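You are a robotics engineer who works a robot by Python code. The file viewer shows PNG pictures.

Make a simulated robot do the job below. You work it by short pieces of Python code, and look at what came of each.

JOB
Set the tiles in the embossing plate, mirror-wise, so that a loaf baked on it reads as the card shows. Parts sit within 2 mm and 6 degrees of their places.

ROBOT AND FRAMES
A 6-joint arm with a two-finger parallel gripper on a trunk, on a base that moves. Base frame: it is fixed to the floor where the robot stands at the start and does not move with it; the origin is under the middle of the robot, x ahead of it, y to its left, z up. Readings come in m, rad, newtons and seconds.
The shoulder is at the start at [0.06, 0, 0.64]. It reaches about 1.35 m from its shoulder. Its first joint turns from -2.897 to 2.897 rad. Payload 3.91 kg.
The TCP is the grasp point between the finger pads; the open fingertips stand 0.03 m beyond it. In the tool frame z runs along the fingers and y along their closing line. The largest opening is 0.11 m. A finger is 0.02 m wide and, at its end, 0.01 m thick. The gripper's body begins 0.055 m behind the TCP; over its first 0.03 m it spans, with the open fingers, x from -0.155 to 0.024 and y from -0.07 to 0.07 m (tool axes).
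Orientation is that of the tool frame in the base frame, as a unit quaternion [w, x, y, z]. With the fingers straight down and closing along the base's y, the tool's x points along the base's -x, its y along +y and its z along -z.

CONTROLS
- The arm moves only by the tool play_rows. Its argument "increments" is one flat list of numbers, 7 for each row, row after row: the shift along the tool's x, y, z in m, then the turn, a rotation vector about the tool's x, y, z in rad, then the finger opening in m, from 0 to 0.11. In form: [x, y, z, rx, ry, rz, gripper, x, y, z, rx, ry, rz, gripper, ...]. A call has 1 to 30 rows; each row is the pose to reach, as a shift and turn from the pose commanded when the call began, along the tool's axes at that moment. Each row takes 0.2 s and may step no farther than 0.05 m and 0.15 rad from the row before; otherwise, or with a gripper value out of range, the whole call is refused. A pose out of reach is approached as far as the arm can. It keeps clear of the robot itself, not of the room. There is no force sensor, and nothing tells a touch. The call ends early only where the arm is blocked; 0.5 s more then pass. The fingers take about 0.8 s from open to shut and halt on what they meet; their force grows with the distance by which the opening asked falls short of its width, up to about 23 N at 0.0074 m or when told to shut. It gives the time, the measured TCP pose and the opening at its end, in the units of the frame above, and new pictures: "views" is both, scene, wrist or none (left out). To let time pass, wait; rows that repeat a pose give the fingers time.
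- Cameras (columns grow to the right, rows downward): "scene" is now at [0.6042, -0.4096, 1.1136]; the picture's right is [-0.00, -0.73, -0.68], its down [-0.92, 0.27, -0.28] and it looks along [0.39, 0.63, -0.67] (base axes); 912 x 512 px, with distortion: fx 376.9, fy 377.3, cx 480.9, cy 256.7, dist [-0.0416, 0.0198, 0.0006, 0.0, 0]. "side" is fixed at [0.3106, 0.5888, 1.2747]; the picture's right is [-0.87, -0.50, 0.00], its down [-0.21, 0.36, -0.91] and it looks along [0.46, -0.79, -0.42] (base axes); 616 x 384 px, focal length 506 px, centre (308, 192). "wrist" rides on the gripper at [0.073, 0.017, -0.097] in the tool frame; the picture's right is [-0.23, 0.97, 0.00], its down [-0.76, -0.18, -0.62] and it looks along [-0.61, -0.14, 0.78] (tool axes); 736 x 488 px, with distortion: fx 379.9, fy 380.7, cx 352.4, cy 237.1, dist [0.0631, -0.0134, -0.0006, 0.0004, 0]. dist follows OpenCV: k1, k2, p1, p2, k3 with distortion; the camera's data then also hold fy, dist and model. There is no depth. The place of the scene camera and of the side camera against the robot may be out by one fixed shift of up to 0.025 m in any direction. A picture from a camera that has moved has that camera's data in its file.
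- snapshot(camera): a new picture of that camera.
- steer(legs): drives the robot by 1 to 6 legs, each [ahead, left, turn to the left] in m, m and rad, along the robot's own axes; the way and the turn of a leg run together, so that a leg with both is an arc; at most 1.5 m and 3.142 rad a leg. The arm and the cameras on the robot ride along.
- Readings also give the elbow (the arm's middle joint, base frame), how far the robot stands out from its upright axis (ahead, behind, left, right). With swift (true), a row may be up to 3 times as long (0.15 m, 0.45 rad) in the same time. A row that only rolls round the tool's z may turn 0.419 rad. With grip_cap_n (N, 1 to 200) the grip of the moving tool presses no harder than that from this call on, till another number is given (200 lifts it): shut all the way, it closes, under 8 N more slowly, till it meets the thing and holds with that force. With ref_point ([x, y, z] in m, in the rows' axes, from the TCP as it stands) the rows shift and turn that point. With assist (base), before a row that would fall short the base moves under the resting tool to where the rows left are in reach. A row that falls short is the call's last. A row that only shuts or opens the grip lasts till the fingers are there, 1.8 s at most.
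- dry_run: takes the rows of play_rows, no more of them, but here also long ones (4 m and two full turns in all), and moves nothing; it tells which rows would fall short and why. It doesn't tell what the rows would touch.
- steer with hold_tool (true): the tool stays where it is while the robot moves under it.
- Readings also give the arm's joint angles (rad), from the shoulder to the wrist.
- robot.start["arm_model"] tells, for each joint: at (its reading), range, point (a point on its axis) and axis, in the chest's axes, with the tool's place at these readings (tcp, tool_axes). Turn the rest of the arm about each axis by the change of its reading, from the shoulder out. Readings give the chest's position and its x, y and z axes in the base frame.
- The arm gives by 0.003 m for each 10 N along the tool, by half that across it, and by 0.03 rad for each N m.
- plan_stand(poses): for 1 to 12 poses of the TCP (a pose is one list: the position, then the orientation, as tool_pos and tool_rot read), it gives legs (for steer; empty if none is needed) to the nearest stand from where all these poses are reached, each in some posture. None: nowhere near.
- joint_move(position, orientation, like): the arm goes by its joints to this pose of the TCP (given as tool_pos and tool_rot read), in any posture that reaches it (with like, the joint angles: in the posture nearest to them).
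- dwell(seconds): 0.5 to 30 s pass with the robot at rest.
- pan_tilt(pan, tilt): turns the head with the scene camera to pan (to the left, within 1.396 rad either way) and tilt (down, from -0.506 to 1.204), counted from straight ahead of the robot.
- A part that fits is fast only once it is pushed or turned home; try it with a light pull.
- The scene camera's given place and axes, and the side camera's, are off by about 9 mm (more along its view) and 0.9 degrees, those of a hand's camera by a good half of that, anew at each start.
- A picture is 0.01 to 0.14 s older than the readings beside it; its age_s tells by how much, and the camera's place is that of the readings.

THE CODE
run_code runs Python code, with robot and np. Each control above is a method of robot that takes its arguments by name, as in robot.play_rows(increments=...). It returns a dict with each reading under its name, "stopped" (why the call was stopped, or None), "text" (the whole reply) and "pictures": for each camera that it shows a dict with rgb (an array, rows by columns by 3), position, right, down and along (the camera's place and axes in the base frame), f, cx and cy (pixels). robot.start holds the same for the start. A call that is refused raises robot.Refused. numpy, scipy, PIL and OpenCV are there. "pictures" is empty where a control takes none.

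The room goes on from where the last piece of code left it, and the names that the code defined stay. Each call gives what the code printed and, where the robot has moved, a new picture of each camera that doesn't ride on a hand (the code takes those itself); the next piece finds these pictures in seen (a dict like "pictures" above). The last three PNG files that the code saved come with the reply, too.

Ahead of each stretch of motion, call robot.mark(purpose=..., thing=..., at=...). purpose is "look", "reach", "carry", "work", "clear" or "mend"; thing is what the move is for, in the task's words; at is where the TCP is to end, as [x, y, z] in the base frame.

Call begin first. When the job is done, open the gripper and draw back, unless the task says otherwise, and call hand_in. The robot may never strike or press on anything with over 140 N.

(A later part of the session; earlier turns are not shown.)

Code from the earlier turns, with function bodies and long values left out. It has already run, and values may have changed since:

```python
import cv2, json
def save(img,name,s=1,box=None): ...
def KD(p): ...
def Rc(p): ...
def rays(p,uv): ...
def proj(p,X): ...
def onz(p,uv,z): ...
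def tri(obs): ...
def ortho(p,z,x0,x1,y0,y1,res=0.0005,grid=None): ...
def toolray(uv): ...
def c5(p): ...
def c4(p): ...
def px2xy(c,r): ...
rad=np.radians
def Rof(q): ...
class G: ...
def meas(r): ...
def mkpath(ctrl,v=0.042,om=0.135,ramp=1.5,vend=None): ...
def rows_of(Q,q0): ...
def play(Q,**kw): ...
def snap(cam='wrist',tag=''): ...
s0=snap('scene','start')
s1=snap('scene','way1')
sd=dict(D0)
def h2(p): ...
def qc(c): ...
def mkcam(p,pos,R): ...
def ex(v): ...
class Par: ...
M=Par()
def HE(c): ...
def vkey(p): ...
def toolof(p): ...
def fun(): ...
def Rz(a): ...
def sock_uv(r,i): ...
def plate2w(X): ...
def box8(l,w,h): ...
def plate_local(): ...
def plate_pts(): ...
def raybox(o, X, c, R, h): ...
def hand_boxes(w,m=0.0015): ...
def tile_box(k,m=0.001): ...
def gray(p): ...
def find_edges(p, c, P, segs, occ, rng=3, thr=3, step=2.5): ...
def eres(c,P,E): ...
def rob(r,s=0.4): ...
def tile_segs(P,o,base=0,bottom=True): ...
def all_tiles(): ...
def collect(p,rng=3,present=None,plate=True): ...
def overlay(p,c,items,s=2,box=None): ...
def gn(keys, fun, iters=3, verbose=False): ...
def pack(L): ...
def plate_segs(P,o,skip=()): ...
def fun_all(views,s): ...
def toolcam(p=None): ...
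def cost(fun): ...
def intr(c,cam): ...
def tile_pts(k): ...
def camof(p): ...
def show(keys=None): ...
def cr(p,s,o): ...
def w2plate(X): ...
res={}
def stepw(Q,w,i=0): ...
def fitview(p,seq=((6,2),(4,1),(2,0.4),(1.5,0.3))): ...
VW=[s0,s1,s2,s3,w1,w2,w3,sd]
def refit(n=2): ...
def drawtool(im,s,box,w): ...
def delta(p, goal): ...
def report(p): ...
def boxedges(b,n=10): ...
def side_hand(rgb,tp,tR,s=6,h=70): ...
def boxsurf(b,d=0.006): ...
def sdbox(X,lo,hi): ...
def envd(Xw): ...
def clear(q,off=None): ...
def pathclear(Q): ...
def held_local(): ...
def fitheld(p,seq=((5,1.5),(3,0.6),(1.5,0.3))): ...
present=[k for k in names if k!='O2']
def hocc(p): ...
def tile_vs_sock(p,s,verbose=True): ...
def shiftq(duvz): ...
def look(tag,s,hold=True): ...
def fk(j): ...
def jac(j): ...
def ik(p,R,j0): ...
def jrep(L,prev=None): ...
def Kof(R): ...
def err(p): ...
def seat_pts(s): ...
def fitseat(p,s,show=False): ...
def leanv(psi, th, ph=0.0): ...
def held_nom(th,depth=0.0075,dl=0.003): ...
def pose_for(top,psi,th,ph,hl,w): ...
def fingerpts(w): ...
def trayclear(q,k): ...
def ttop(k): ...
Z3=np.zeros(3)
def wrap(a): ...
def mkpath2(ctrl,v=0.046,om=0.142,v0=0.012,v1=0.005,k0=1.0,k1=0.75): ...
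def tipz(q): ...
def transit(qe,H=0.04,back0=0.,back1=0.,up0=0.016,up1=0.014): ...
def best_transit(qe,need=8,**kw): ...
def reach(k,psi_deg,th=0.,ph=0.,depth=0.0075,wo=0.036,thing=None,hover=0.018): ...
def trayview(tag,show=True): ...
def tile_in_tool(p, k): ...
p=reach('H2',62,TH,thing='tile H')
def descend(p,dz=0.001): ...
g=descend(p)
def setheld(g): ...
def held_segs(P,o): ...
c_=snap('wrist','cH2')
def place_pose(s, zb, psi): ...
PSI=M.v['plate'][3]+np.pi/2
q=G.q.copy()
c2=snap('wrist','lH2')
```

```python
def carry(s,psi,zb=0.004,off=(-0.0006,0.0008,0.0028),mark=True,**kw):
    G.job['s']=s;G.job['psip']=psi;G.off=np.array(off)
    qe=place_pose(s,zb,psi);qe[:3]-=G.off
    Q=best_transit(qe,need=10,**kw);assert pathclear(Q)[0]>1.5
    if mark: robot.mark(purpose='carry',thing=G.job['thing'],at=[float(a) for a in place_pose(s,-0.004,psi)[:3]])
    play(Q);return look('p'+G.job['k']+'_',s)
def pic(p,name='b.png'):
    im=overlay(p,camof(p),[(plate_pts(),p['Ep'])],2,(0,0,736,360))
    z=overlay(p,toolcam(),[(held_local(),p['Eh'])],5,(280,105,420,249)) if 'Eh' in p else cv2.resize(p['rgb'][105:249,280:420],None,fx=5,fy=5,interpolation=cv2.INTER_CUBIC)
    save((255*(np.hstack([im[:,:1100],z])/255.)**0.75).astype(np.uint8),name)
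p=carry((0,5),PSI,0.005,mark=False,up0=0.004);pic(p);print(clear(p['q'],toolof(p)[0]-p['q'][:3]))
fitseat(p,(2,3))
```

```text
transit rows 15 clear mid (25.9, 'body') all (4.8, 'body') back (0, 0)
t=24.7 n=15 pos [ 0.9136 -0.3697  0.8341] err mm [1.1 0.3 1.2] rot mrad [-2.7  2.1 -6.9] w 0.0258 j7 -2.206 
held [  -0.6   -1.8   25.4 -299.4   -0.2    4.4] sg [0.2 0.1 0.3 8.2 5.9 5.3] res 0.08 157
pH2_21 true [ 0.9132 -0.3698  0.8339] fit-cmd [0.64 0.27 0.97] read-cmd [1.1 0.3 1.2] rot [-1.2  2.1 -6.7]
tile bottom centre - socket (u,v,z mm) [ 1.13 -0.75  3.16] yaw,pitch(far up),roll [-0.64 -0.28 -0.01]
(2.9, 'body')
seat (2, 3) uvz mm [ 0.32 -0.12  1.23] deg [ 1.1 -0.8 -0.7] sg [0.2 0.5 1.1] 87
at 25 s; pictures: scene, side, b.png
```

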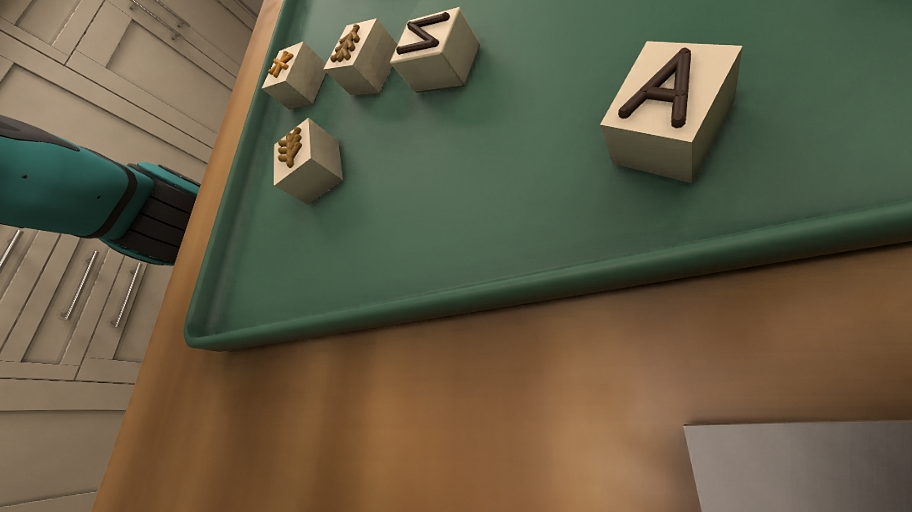

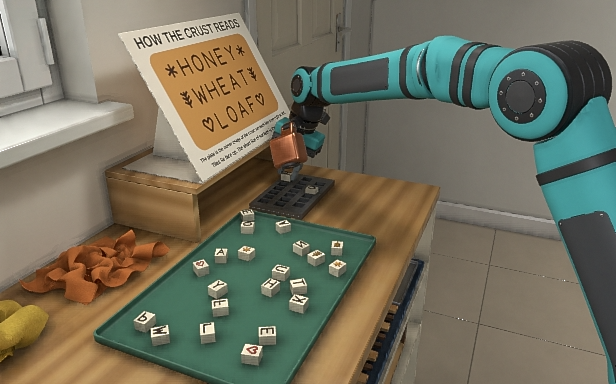

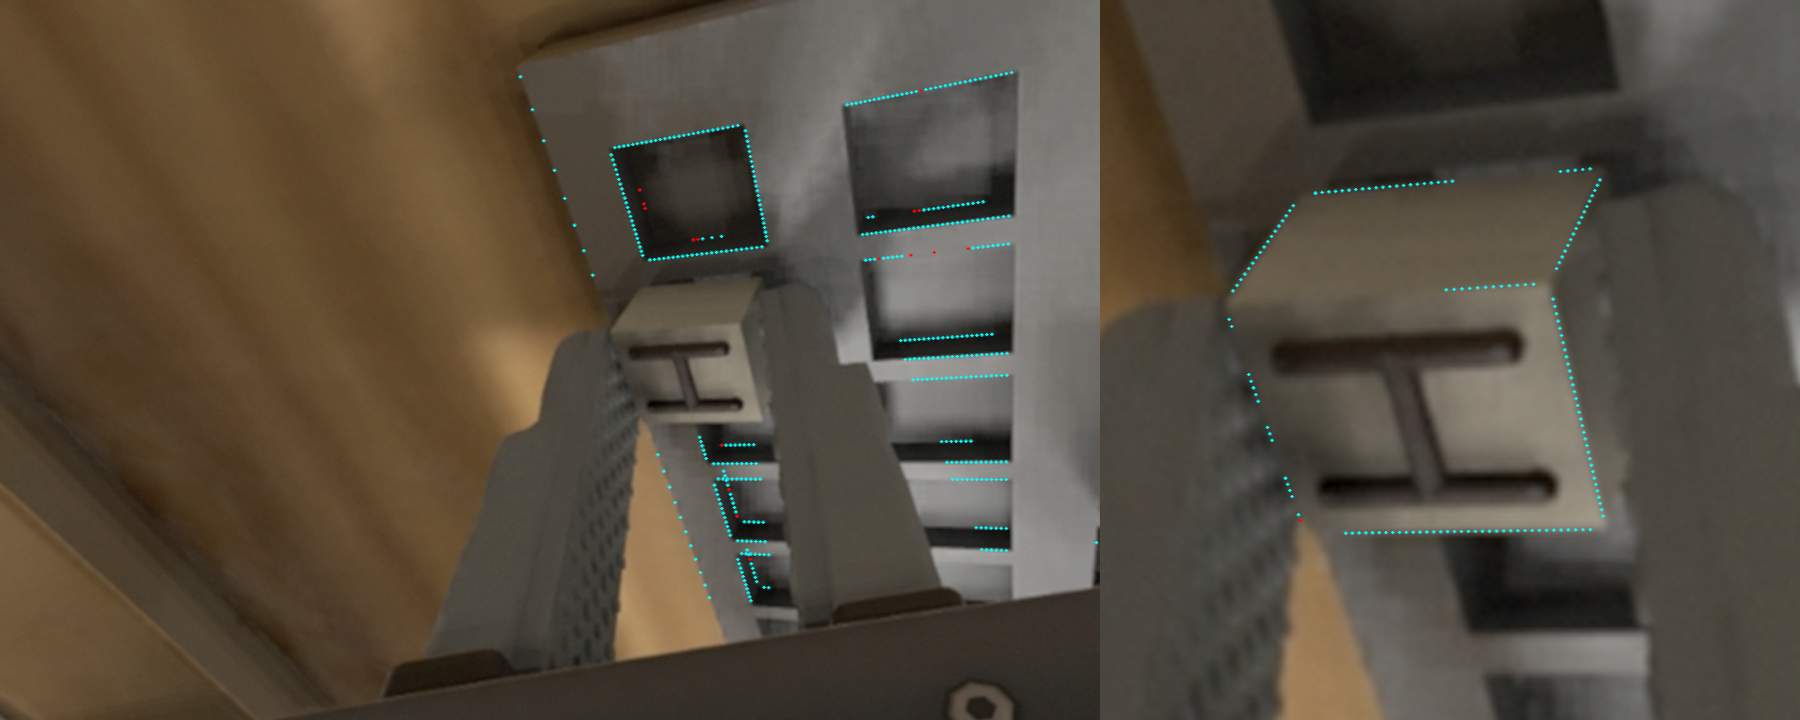

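```python
def correct(p,zb,gain=(1,1),gy=1.0,gp=0.0):
    # command that moves the tile's bottom centre over the socket at height zb
    B=p['B'];bc=B[4:].mean(0);q=G.q.copy();hb=held_local()[4:].mean(0)
    c0=q[:3]+Rof(q)@hb
    dy=-rad(p['ang'][0])*gy;q[3]+=dy;q[4:6]=Rz(dy)[:2,:2]@q[4:6]
    q[:3]=c0+Rz(M.v['plate'][3])@[-bc[0]*gain[0],-bc[1]*gain[1],zb-bc[2]]-Rof(q)@hb
    return q
play([correct(p,0.0015)]);p2=look('pH2_',(0,5));jrep([p,p2])
```

```text
t=25.2 n=1 pos [ 0.9119 -0.3688  0.8328] err mm [0.6 0.7 1.6] rot mrad [-1.2  0.6  0.8] w 0.0258 j7 -2.227 
held [  -0.6   -1.8   25.4 -300.3   -0.3    3.4] sg [0.2 0.1 0.3 8.1 5.5 5.1] res 0.08 174
pH2_22 true [ 0.9118 -0.3692  0.8321] fit-cmd [0.5  0.33 0.92] read-cmd [0.6 0.7 1.6] rot [-0.5  2.  -1.5]
tile bottom centre - socket (u,v,z mm) [-0.16  0.15  1.46] yaw,pitch(far up),roll [ 0.36 -0.33  0.04]
      true-cmd [-1.43  0.55 -2.94 -4.8   2.14 10.25] read-cmd [ -1.9 -11.4   6.9  -3.2  -2.1   9.4]
pH2_22 dcmd [  0.7  -1.1   4.9   3.5  -1.6 -13.6] dtrue [  1.2  -1.    4.8   5.8  -0.3 -20. ]
      true-cmd [-0.96  0.69 -3.05 -2.51  3.43  3.88] read-cmd [ -2.6 -10.2   5.   -1.8   0.5   2. ]
at 25 s; pictures: scene, side
```

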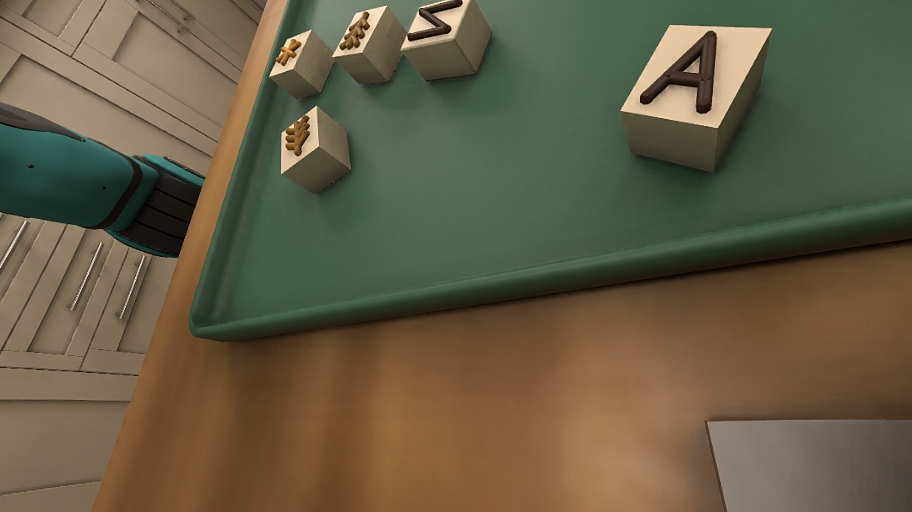

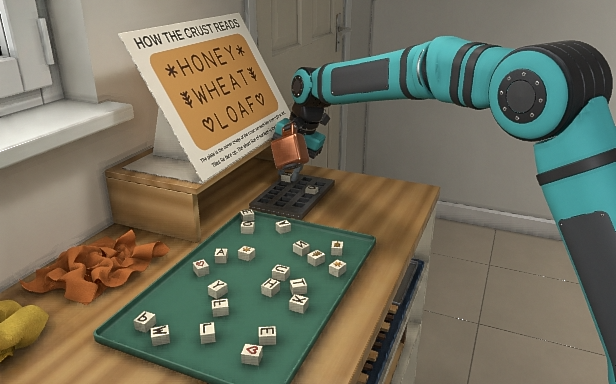

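```python
play(mkpath2([G.q,correct(p2,-0.0033,gain=(0.3,0.7),gy=0.3)],v0=0.003,v1=0.003));p3=look('pH2_',(0,5));jrep([p2,p3]);pic(p3);print(clear(p3['q'],toolof(p3)[0]-p3['q'][:3]))
```

```text
t=26.3 n=2 pos [ 0.9117 -0.3695  0.8295] err mm [0.3 0.1 3. ] rot mrad [-2.5 -0.9  2.5] w 0.0255 j7 -2.231 
held [  -0.7   -1.7   25.3 -297.    -0.4    2.5] sg [ 0.2  0.1  0.3 10.5  6.3  6. ] res 0.13 125
pH2_23 true [ 0.9115 -0.3697  0.8289] fit-cmd [ 0.11 -0.11  2.37] read-cmd [0.3 0.1 3. ] rot [-0.4  0.7  1.4]
tile bottom centre - socket (u,v,z mm) [-0.49 -0.27 -1.79] yaw,pitch(far up),roll [ 0.47 -0.06  0.03]
      true-cmd [-0.96  0.69 -3.05 -2.51  3.43  3.88] read-cmd [ -2.6 -10.2   5.   -1.8   0.5   2. ]
pH2_23 dcmd [-0.1  1.7  6.1  0.3 -8.   0.5] dtrue [ 0.9  0.7  5.2  1.9 -6.5 -3.7]
      true-cmd [-0.01 -0.33 -3.95 -0.89  4.88 -0.24] read-cmd [-0.5 -9.9  3.9 -0.1  1.5 -2.4]
(3.2, 'body')
at 26 s; pictures: scene, side, b.png
```

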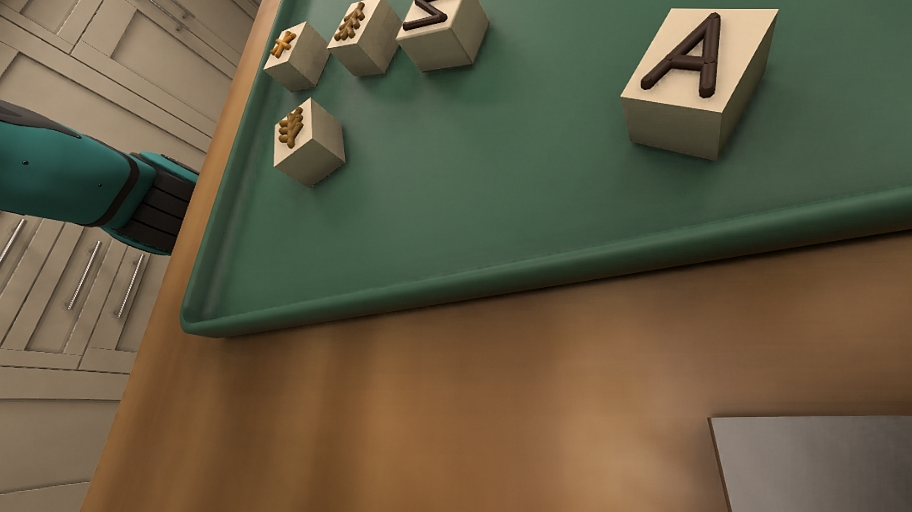

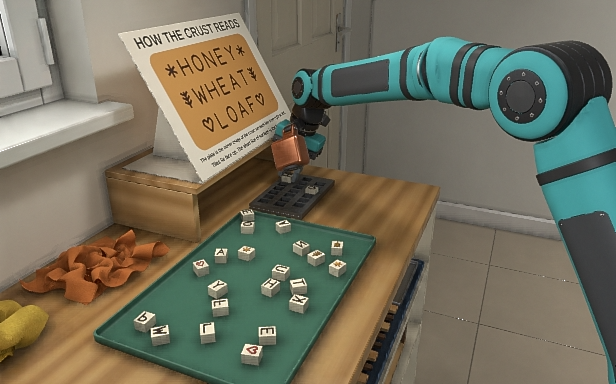

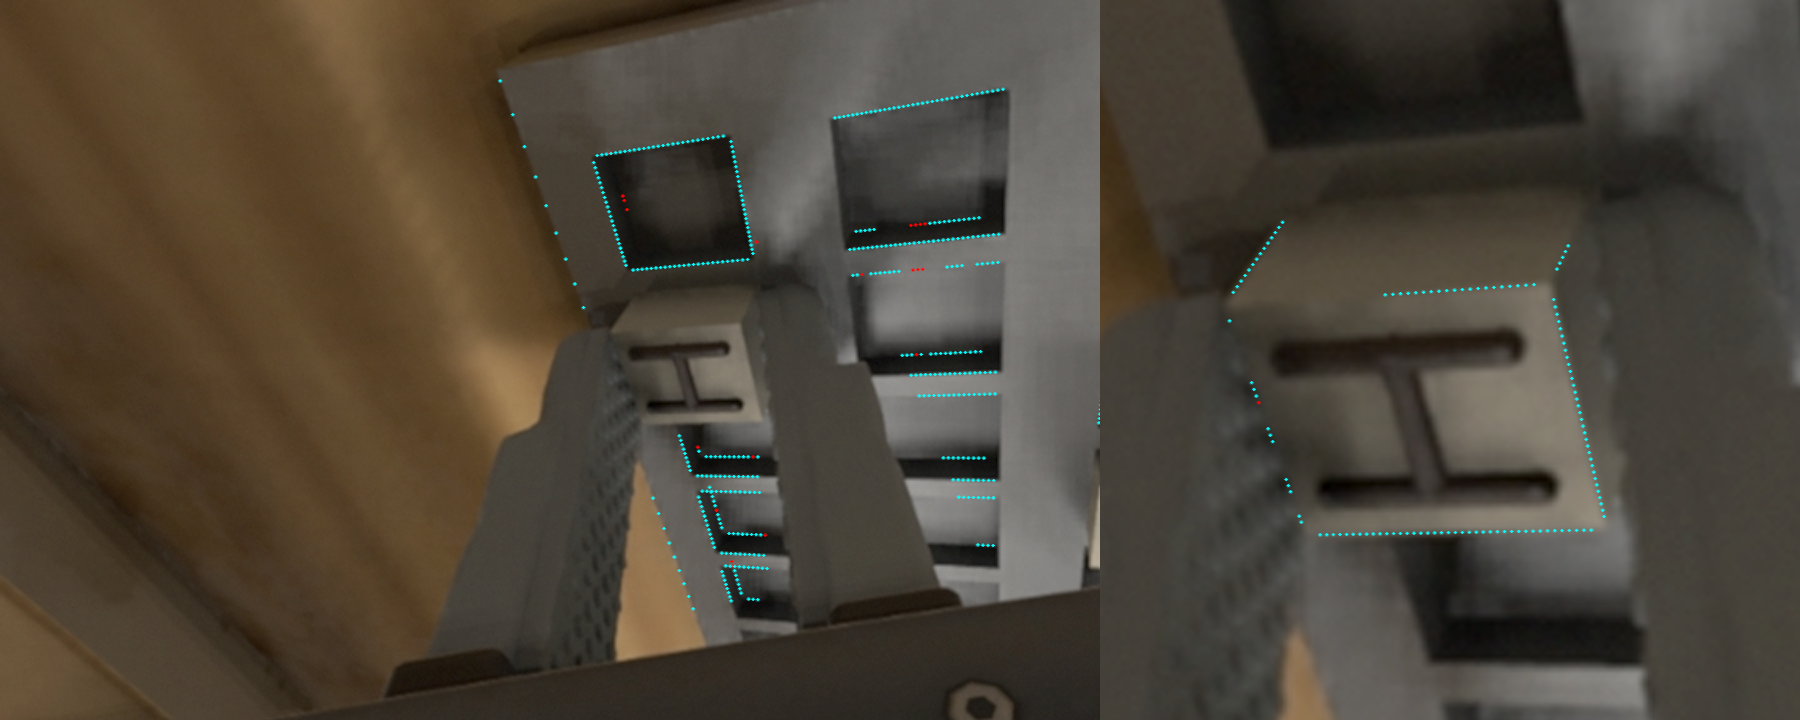

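```python
def release(w=0.032):
    J=G.job;robot.mark(purpose='clear',thing=J['thing'],at=[float(a) for a in G.q[:3]+[0,0,0.03]])
    q=G.q.copy();q[6]=w;play([q],grip_cap_n=200);G.placed[J['s']]=J['k']
    p=look('r'+J['k']+'_',None,False);p['seat']=fitseat(p,J['s'],True);return p
p4=release(0.032);jrep([p3,p4])
tp,tR=toolof(p4);print('lowest fingertip over plate',w2plate(tp+fingerpts(0.032)@tR.T)[:,2].min())
```

```text
t=26.9 n=1 pos [ 0.9109 -0.3701  0.8307] err mm [-0.5 -0.5  4.2] rot mrad [-1.2  3.6  1.3] w 0.0323 j7 -2.229 
rH2_24 true [ 0.9118 -0.3698  0.83  ] fit-cmd [ 0.4  -0.23  3.53] read-cmd [-0.5 -0.5  4.2] rot [-1.5  4.1 -3.6]
seat (0, 5) uvz mm [-1.21  0.57  0.24] deg [ 1.  -0.6 -0.2] sg [0.8 1.  1.6] 93
      true-cmd [-0.01 -0.33 -3.95 -0.89  4.88 -0.24] read-cmd [-0.5 -9.9  3.9 -0.1  1.5 -2.4]
rH2_24 dcmd [ 0.  0. -0.  0.  0.  0.] dtrue [-0.9  0.7 -3.7 -4.8  4.3  8.2]
      true-cmd [-0.86  0.39 -7.64 -5.74  9.18  8.  ] read-cmd [-0.5 -9.9  2.9 -2.1  7.5 -0.4]
lowest fingertip over plate 0.002684485212537502
at 27 s; pictures: scene, side, b.png
```

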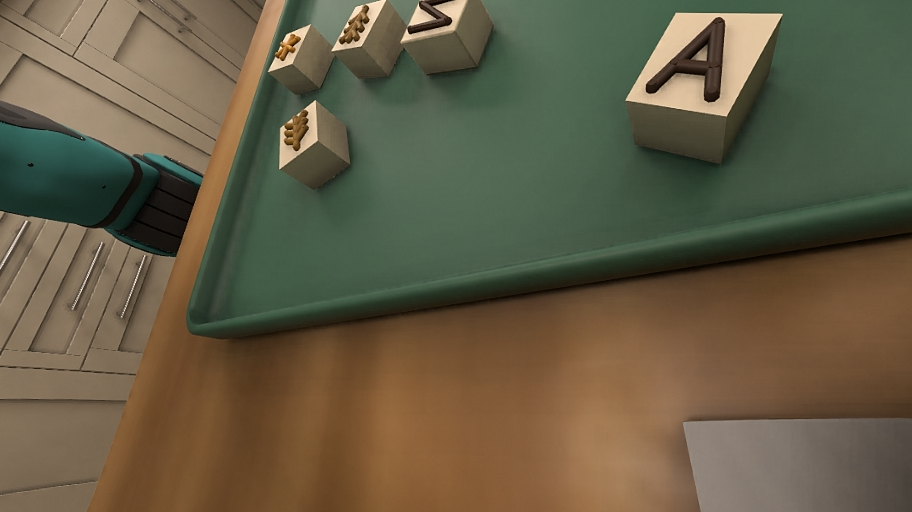

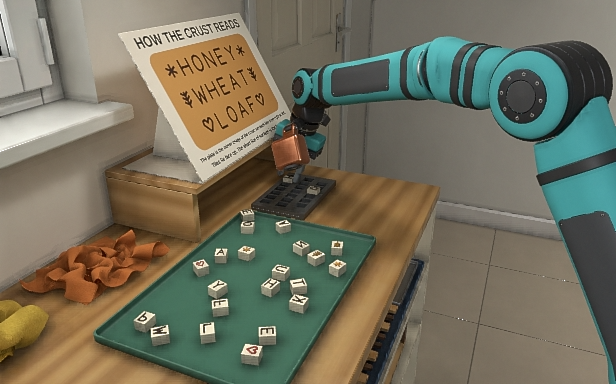

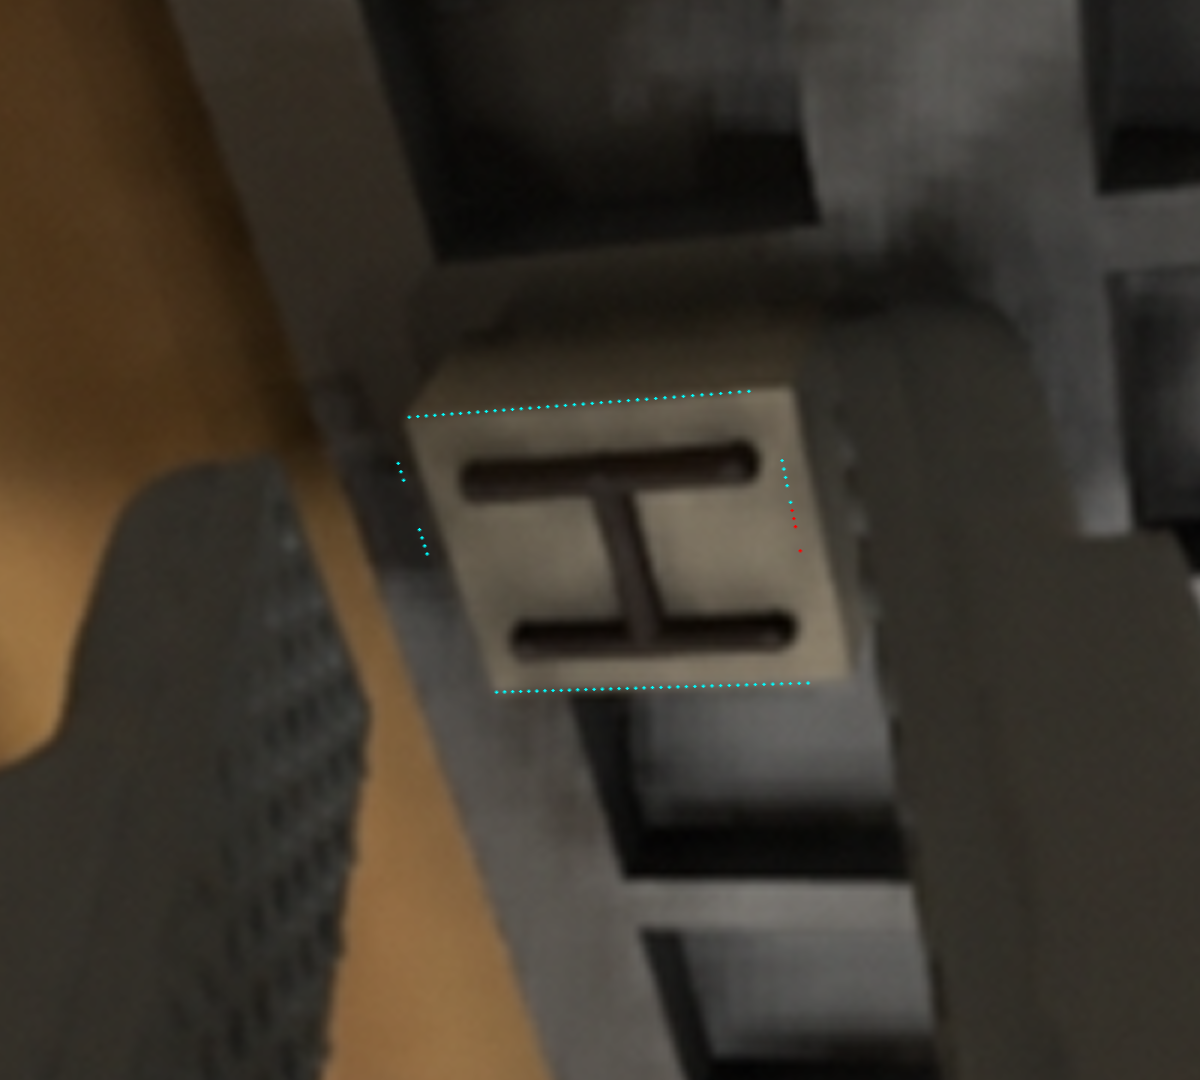

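```python
PL0=M.v['plate'].copy();print(PL0)
def w2env(X): return (np.asarray(X)-PL0[:3])@Rz(PL0[3])
sh=w2env(res['shelf top']);print('shelf top corner in first plate frame',sh)
c0,c1,cs=camof(s0),camof(s1),camof(sd)
for n,a,b in (('card BL',(210,422),(302,442)),('shelf top',(165,515),(175,565)),('shelf low',(230,547),(303,624))):
    print(n,w2env(tri([(c0,cr(a,10,(380,120))),(c1,cr(b,8,(430,140)))])[0]))
def envd(Xw):
    X=w2env(Xw)
    d=np.minimum(sdbox(X,(0.073,-0.21,0.093),(0.33,0.272,0.1055)),sdbox(X,(0.078,0.25,-0.02),(0.33,0.267,0.1)))
    a=rad(30);Y=X-[0.072,0,0.111];Yc=np.c_[Y[:,0]*np.cos(a)-Y[:,2]*np.sin(a),Y[:,1],Y[:,0]*np.sin(a)+Y[:,2]*np.cos(a)]
    return np.minimum(d,sdbox(Yc,(0,-0.19,-0.002),(0.1,0.254,0.30)))
def fitplate(p,seq=((10,4),(7,2.5),(4,1),(2,0.4),(1.5,0.3))):
    k=vkey(p);M.v[k][:]=0;M.add('plate',M.v['plate'],[.005,.005,1e-5,.04])
    for rng,s in seq:
        collect(p,rng);gn([k,'plate'],lambda:fun_all([p],s),2)
    print('plate shift from start (u,v mm, deg)',(w2env(M.v['plate'][:3])[:2]*1e3).round(1),np.degrees(M.v['plate'][3]-PL0[3]).round(2),'res',np.median(abs(eres(camof(p),plate_pts(),p['Ep']))).round(2),len(p['Ep']))
fitplate(p4);report(p4);fitseat(p4,(0,5),True);fitseat(p4,(2,3))
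save(overlay(p4,camof(p4),[(plate_pts(),p4['Ep'])],2,(0,0,736,360)),'a.png')
tp,tR=toolof(p4);print('lowest fingertip over plate',w2plate(tp+fingerpts(0.032)@tR.T)[:,2].min())
```

```text
[ 0.8746 -0.323   0.7911  0.1296]
shelf top corner in first plate frame [0.0703 0.2694 0.1058]
card BL [0.0732 0.252  0.1109]
shelf top [0.0751 0.2718 0.1041]
shelf low [0.073  0.2694 0.0947]
plate shift from start (u,v mm, deg) [-4.3 -0.3] 0.3 res 0.13 786
rH2_24 true [ 0.911  -0.3701  0.8298] fit-cmd [-0.37 -0.46  3.31] read-cmd [-0.5 -0.5  4.2] rot [0.3 4.  1.1]
seat (0, 5) uvz mm [0.14 0.01 1.03] deg [0.2 0.2 0.5] sg [0.4 0.6 0.9] 124
seat (2, 3) uvz mm [0.14 0.12 0.61] deg [ 0.2  0.  -0.2] sg [0.3 0.6 1.5] 72
lowest fingertip over plate 0.0024608478646018783
at 27 s; pictures: b.png, a.png
```

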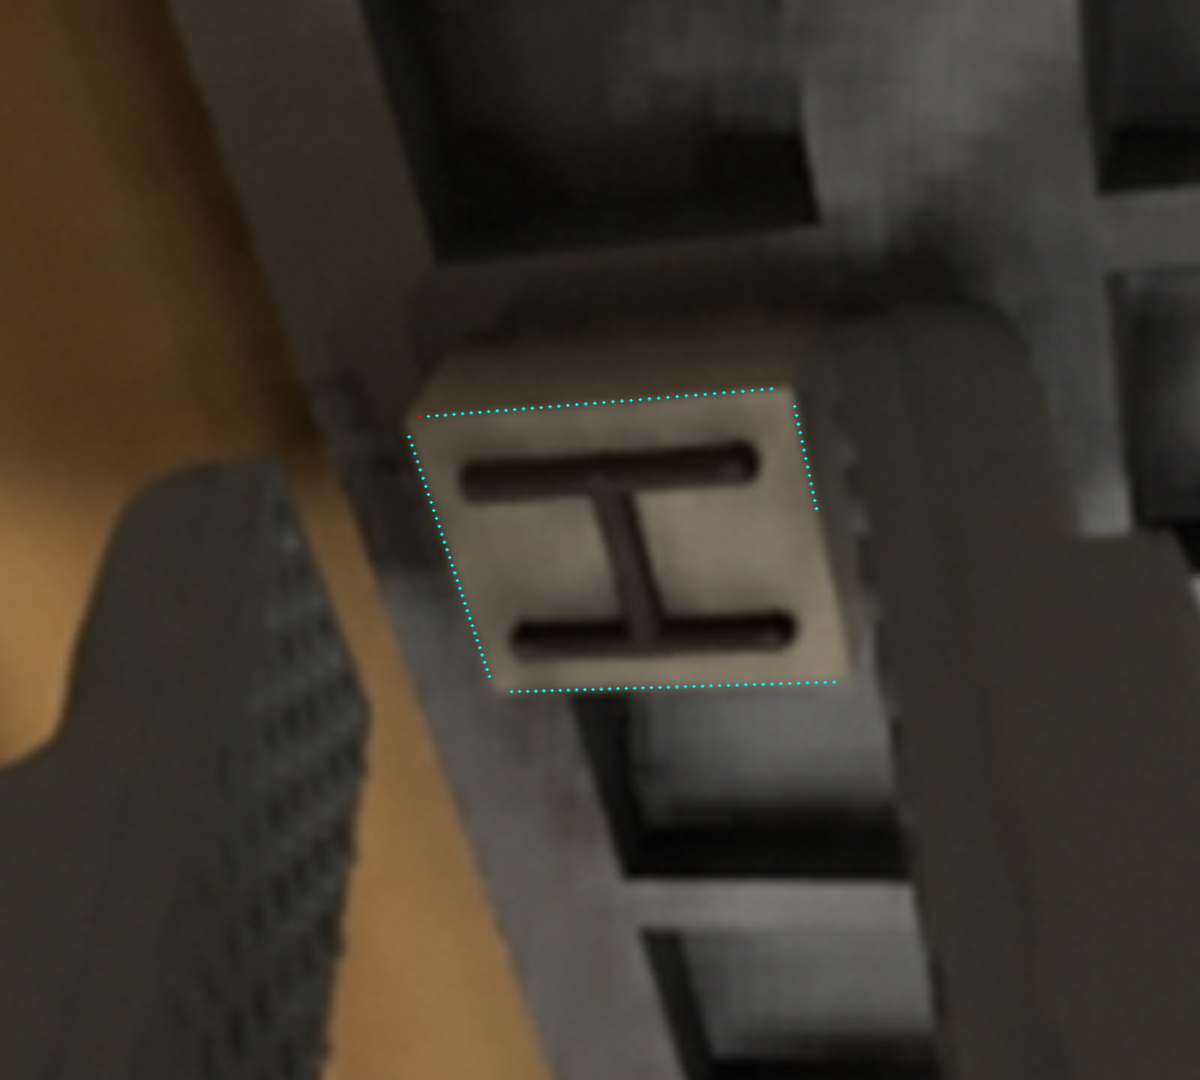

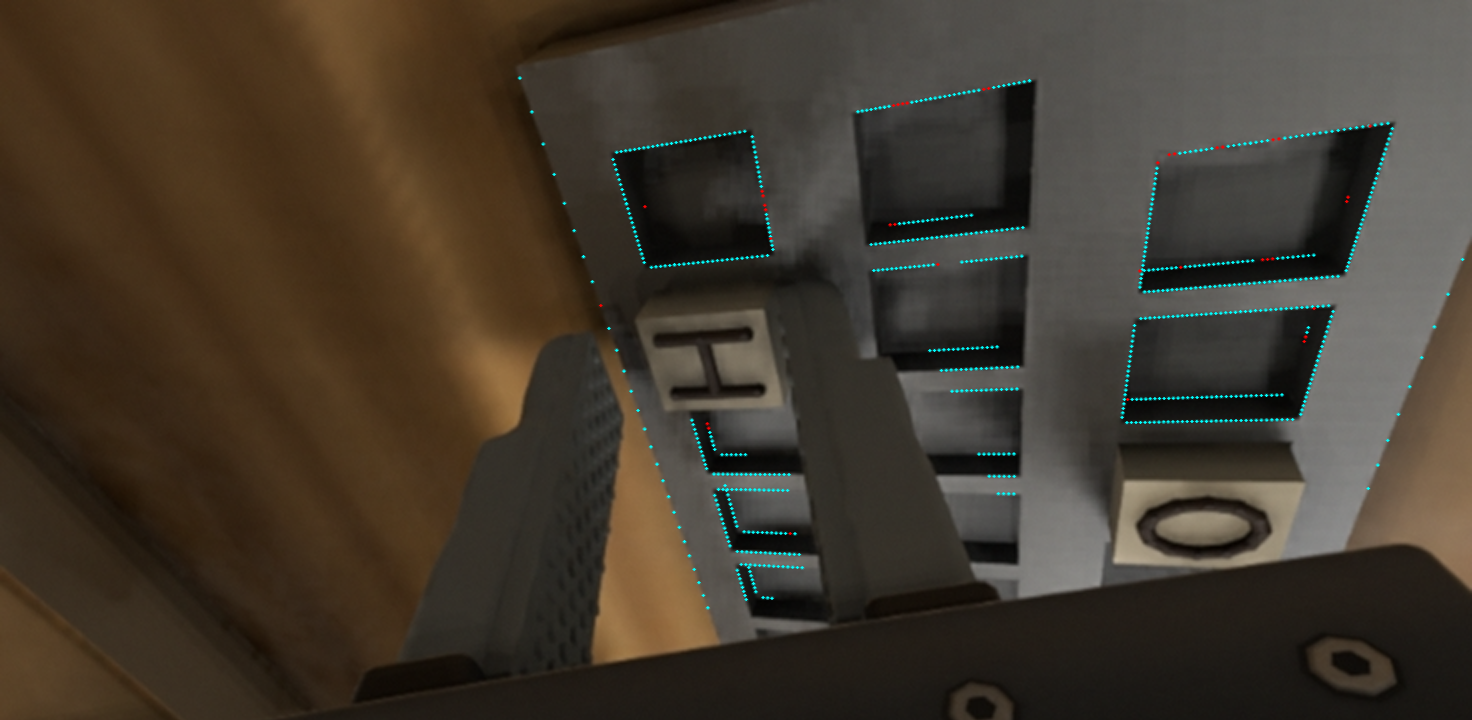

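```python
TIP=0.0325;TH=rad(15);SEAT=0.0101
def held_nom(th,depth=0.0075,dl=0.003):
    if abs(th)<1e-6: return np.array([0,0,TIP-depth])
    a=abs(th);dn=0.024*np.tan(a)+dl/np.cos(a);w=0.024*np.cos(a)+dn*np.sin(a)
    return np.array([0,np.sign(th)*(-w/2+0.012*np.cos(a)),TIP-dl-0.012*np.sin(a)])
def fingerpts(w):
    return np.vstack([boxsurf(((-.01,.01),tuple(sorted((s*w/2,s*(w/2+t)))),zz),0.002) for s in (1,-1) for t,zz in ((0.01,(0.01,TIP)),(0.016,(-0.01,0.011)))])
def seat_pts(s):
    h=M.v['seat'];return plate2w(sock_uv(*s)+[0,0,SEAT]+h[:3]+box8(*M.v['tdim'])@ex(h[3:]).T)
def transit(qe,H=0.04,back0=0.,back1=0.,up0=0.016,up1=0.014):
    q0=G.q.copy();un=np.r_[Rz(PL0[3])@[-1,0,0],0,0,0,0];ez=np.eye(7)[2];ax=np.r_[-Rof(q0)[:,2],0,0,0,0]
    zt=M.v['zt'][0]+H
    a=q0+ax*up0;b=a+ez*max(zt-tipz(a),0.008)+un*back0
    d=qe+ez*up1;c=d+ez*max(zt-tipz(d),0.008)+un*back1
    return mkpath2([q0,a,b,c,d,qe])
def reach(k,psi_deg,th=0.,ph=0.,depth=0.0075,wo=0.036,thing=None,hover=0.017,dx=0.):
    al=M.v['t'+k][2]+np.pi/2;psi=al+np.pi*np.round((rad(psi_deg)-al)/np.pi)
    hl=held_nom(th,depth,0.003);hl[0]+=dx;G.job=dict(k=k,psi=psi,th=th,ph=ph,hl=hl,wo=wo,thing=thing)
    qg=pose_for(ttop(k),psi,th,ph,hl,wo);qe=qg.copy();qe[2]+=hover;old=G.off.copy();G.off=np.array([-0.001,0.0015,0.0025]);qe[:3]-=G.off
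    Q=best_transit(qe,need=12);Q=stepw(Q,wo if abs(wo-G.q[6])>0.0031 else G.q[6],3)
    assert pathclear(Q)[0]>1.5
    robot.mark(purpose='reach',thing=thing,at=[float(a) for a in qg[:3]])
    play(Q);return trayview('h'+k)
def descend(p,dz=0.0004):
    J=G.job;tp,tR=toolof(p);t=p['t'];psi=t[2]+np.pi/2;psi+=np.pi*np.round((J['psi']-psi)/np.pi)
    qg=pose_for(np.r_[t[:2],M.v['zt'][0]],psi,J['th'],J['ph'],J['hl'],G.q[6])
    q=qg.copy();q[:3]-=tp-p['q'][:3];q[2]+=dz
    fr=trayclear(qg,J['k']);print('finger room',fr,'shelf',clear(qg,Z3));assert fr[0]>1.2 and clear(qg,Z3)[0]>2
    play(mkpath2([G.q,q],v0=0.008,v1=0.005))
    g=trayview('g'+J['k']);print('want',(J['hl']*1e3).round(2));return g
def grip(g):
    J=G.job;tp,tR=toolof(g);dzw=(tR@(g['d']-J['hl']))[2];e=g['d']-J['hl']
    assert abs(dzw)<(0.0012 if J['th'] else 0.002) and abs(e[0])<0.0025 and abs(e[1])<0.003,('off',dzw,e)
    setheld(g);q=G.q.copy();q[6]=0.018;play([q],grip_cap_n=4 if J['th'] else 6)
    c=snap('wrist','c'+J['k']);fitheld(c,((5,2),(3,1),(2,0.5),(1.5,0.3)));M.pr['held'][0][:]=M.v['held'];M.pr['held'][1][2]=0.00015
    save(overlay(c,toolcam(),[(held_local(),c['Eh'])],4,(270,110,420,250)),'c.png')
    assert 0.022<G.last['width']<0.028
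    present.remove(J['k']);return c
PSI=M.v['plate'][3]+np.pi/2
print([clear(pose_for(plate2w(sock_uv(0,i)+[0,0,0.016-z]),PSI,TH,0,held_nom(TH),0.03),Z3) for i in (0,6) for z in (-0.012,0,0.003)])
p=reach('st2',94,TH,thing='star tile');g=descend(p);c=grip(g)
```

```text
[(9.0, 'body'), (3.8, 'body'), (4.6, 'body'), (8.3, 'body'), (3.0, 'body'), (3.8, 'body')]
transit rows 11 clear mid (30.3, 'body') all (8.8, 'body') back (0, 0)
t=30.3 n=11 pos [ 0.797  -0.0481  0.8402] err mm [ 0.8 -1.2  1.1] rot mrad [-0.5  0.8  0.6] w 0.0365 j7 -1.737 
hst2_25 true [ 0.7971 -0.0476  0.8401] fit-cmd [ 0.83 -0.64  1.03] read-cmd [ 0.8 -1.2  1.1] rot [ 1.3  0.8 -1.3]
st2 moved vs map mm/deg [ 0.   0.  -0.1] top in tool [-2.23  4.37 40.97] n 176 res 0.07
finger room (6.8, 'A2') shelf (76.2, 'body')
t=31.1 n=2 pos [ 0.7947 -0.0468  0.8267] err mm [ 0.3 -2.   2.8] rot mrad [-0.5  0.8  2.4] w 0.0365 j7 -1.737 
gst2_26 true [ 0.7944 -0.0461  0.8261] fit-cmd [ 0.02 -1.37  2.19] read-cmd [ 0.3 -2.   2.8] rot [0.8 0.2 0.1]
st2 moved vs map mm/deg [ 0.   0.  -0.1] top in tool [-0.64 -1.67 28.12] n 209 res 0.07
want [ 0.   -1.23 26.39]
Traceback (most recent call last):
  File "code44", line 42, in <module>
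    p=reach('st2',94,TH,thing='star tile');g=descend(p);c=grip(g)
                                                          ~~~~^^^
  File "code44", line 34, in grip
    assert abs(dzw)<(0.0012 if J['th'] else 0.002) and abs(e[0])<0.0025 and abs(e[1])<0.003,('off',dzw,e)
           ^^^^^^^^^^^^^^^^^^^^^^^^^^^^^^^^^^^^^^^^^^^^^^^^^^^^^^^^^^^^^^^^^^^^^^^^^^^^^^^^
AssertionError: ('off', np.float64(-0.0015552330894093365), array([-0.0006, -0.0004,  0.0017]))
at 31 s; pictures: scene, side, a.png
```

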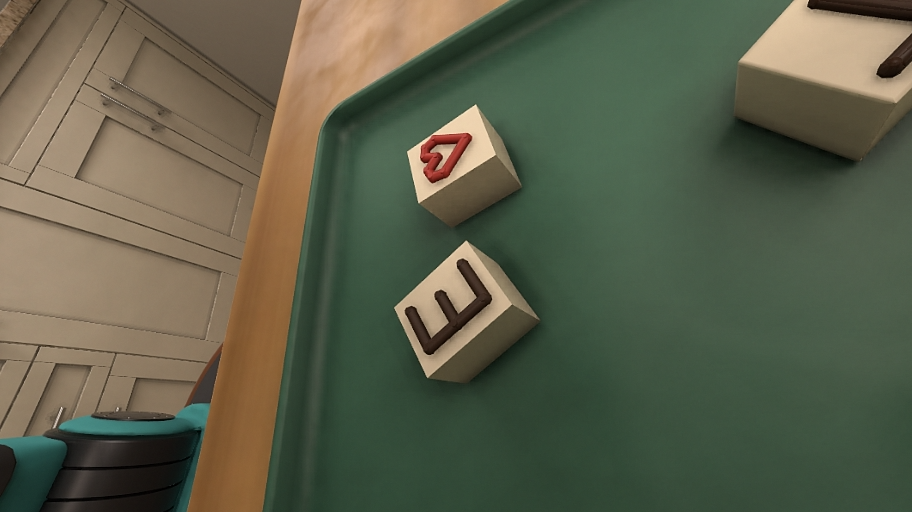

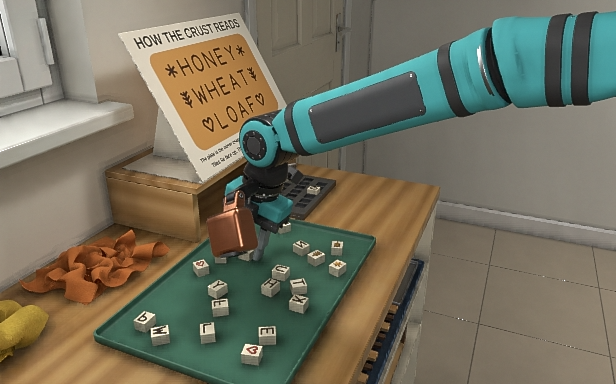

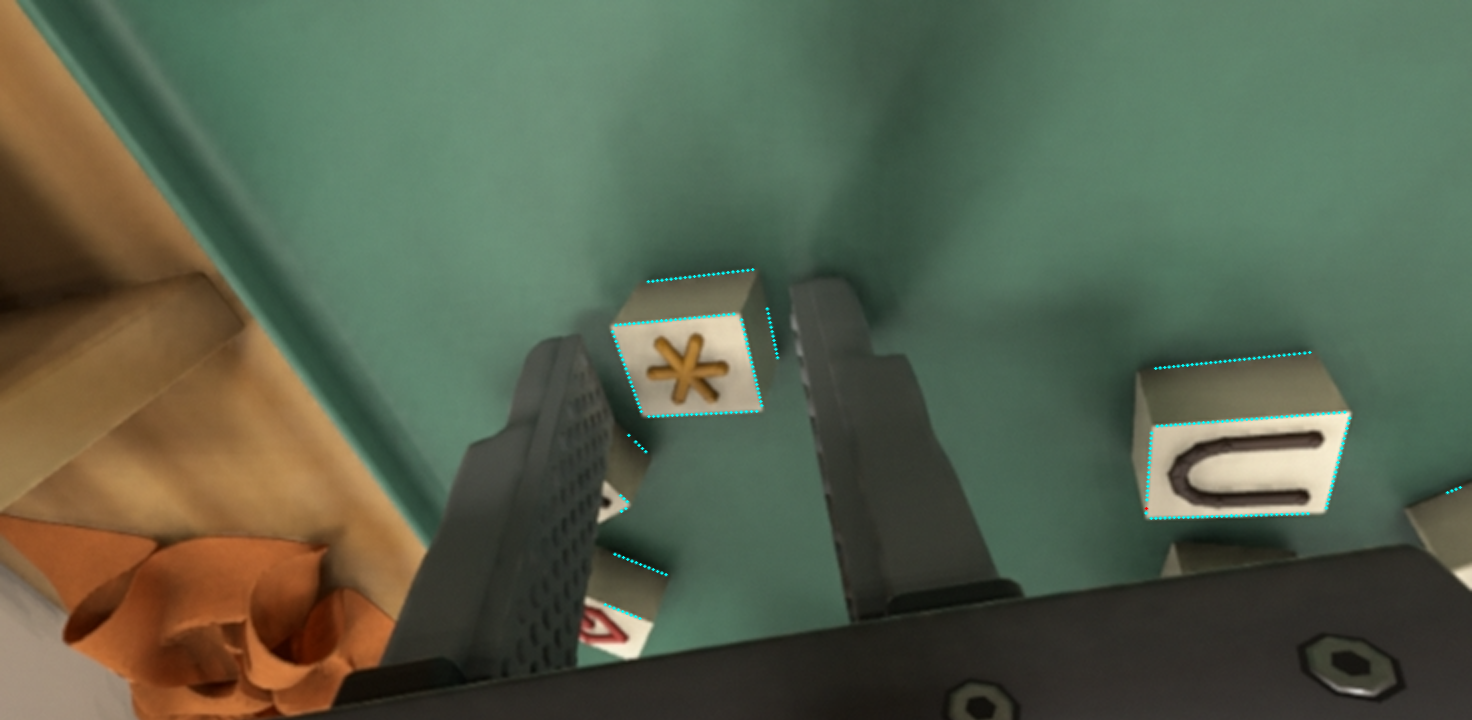

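```python
def trim(g):
    J=G.job;tp,tR=toolof(g);e=tR@(g['d']-J['hl']);q=G.q.copy();q[2]+=e[2]
    if np.hypot(*e[:2])>0.0015: q[:2]+=e[:2]
    play([q]);return trayview('g'+J['k'])
g=trim(g);c=grip(g)
p=carry((0,0),PSI,0.004,off=(0.0003,0.0,0.0015));pic(p)
```

```text
t=31.6 n=1 pos [ 0.7939 -0.0454  0.826 ] err mm [-0.5 -0.6  3.6] rot mrad [-0.5  0.8  2.4] w 0.0365 j7 -1.737 
gst2_27 true [ 0.7943 -0.0463  0.8248] fit-cmd [-0.13 -1.55  2.48] read-cmd [-0.5 -0.6  3.6] rot [ 0.7  0.5 -0.1]
st2 moved vs map mm/deg [ 0.   0.  -0.1] top in tool [-0.82 -2.16 26.94] n 217 res 0.06
held prior [  -0.8   -1.2   26.7 -261.3    0.8    0. ]
t=33.3 n=1 pos [ 0.7942 -0.0454  0.8263] err mm [-0.2 -0.6  3.9] rot mrad [0.8 5.  2.6] w 0.0249 j7 -1.737 
held [  -0.5   -1.3   26.8 -264.5   -0.1    2.6] sg [0.1 0.1 0.3 8.5 4.5 5. ] res 0.11 211
transit rows 9 clear mid (27.7, 'body') all (5.2, 'body') back (0, 0)
t=36.1 n=9 pos [ 0.8917 -0.2447  0.8376] err mm [0.  1.2 2.6] rot mrad [-3.2  3.  -4. ] w 0.0249 j7 -2.07 
held [  -0.5   -1.3   26.8 -264.9    2.3    1.4] sg [0.1 0.1 0.1 8.1 4.8 4.9] res 0.1 190
pst2_29 true [ 0.8918 -0.2465  0.8361] fit-cmd [ 0.18 -0.65  1.15] read-cmd [0.  1.2 2.6] rot [-2.7  0.5 -4. ]
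tile bottom centre - socket (u,v,z mm) [-0.24 -0.82  3.62] yaw,pitch(far up),roll [-0.33 -0.23 -0.27]
at 36 s; pictures: scene, side, a.png, c.png, b.png
```

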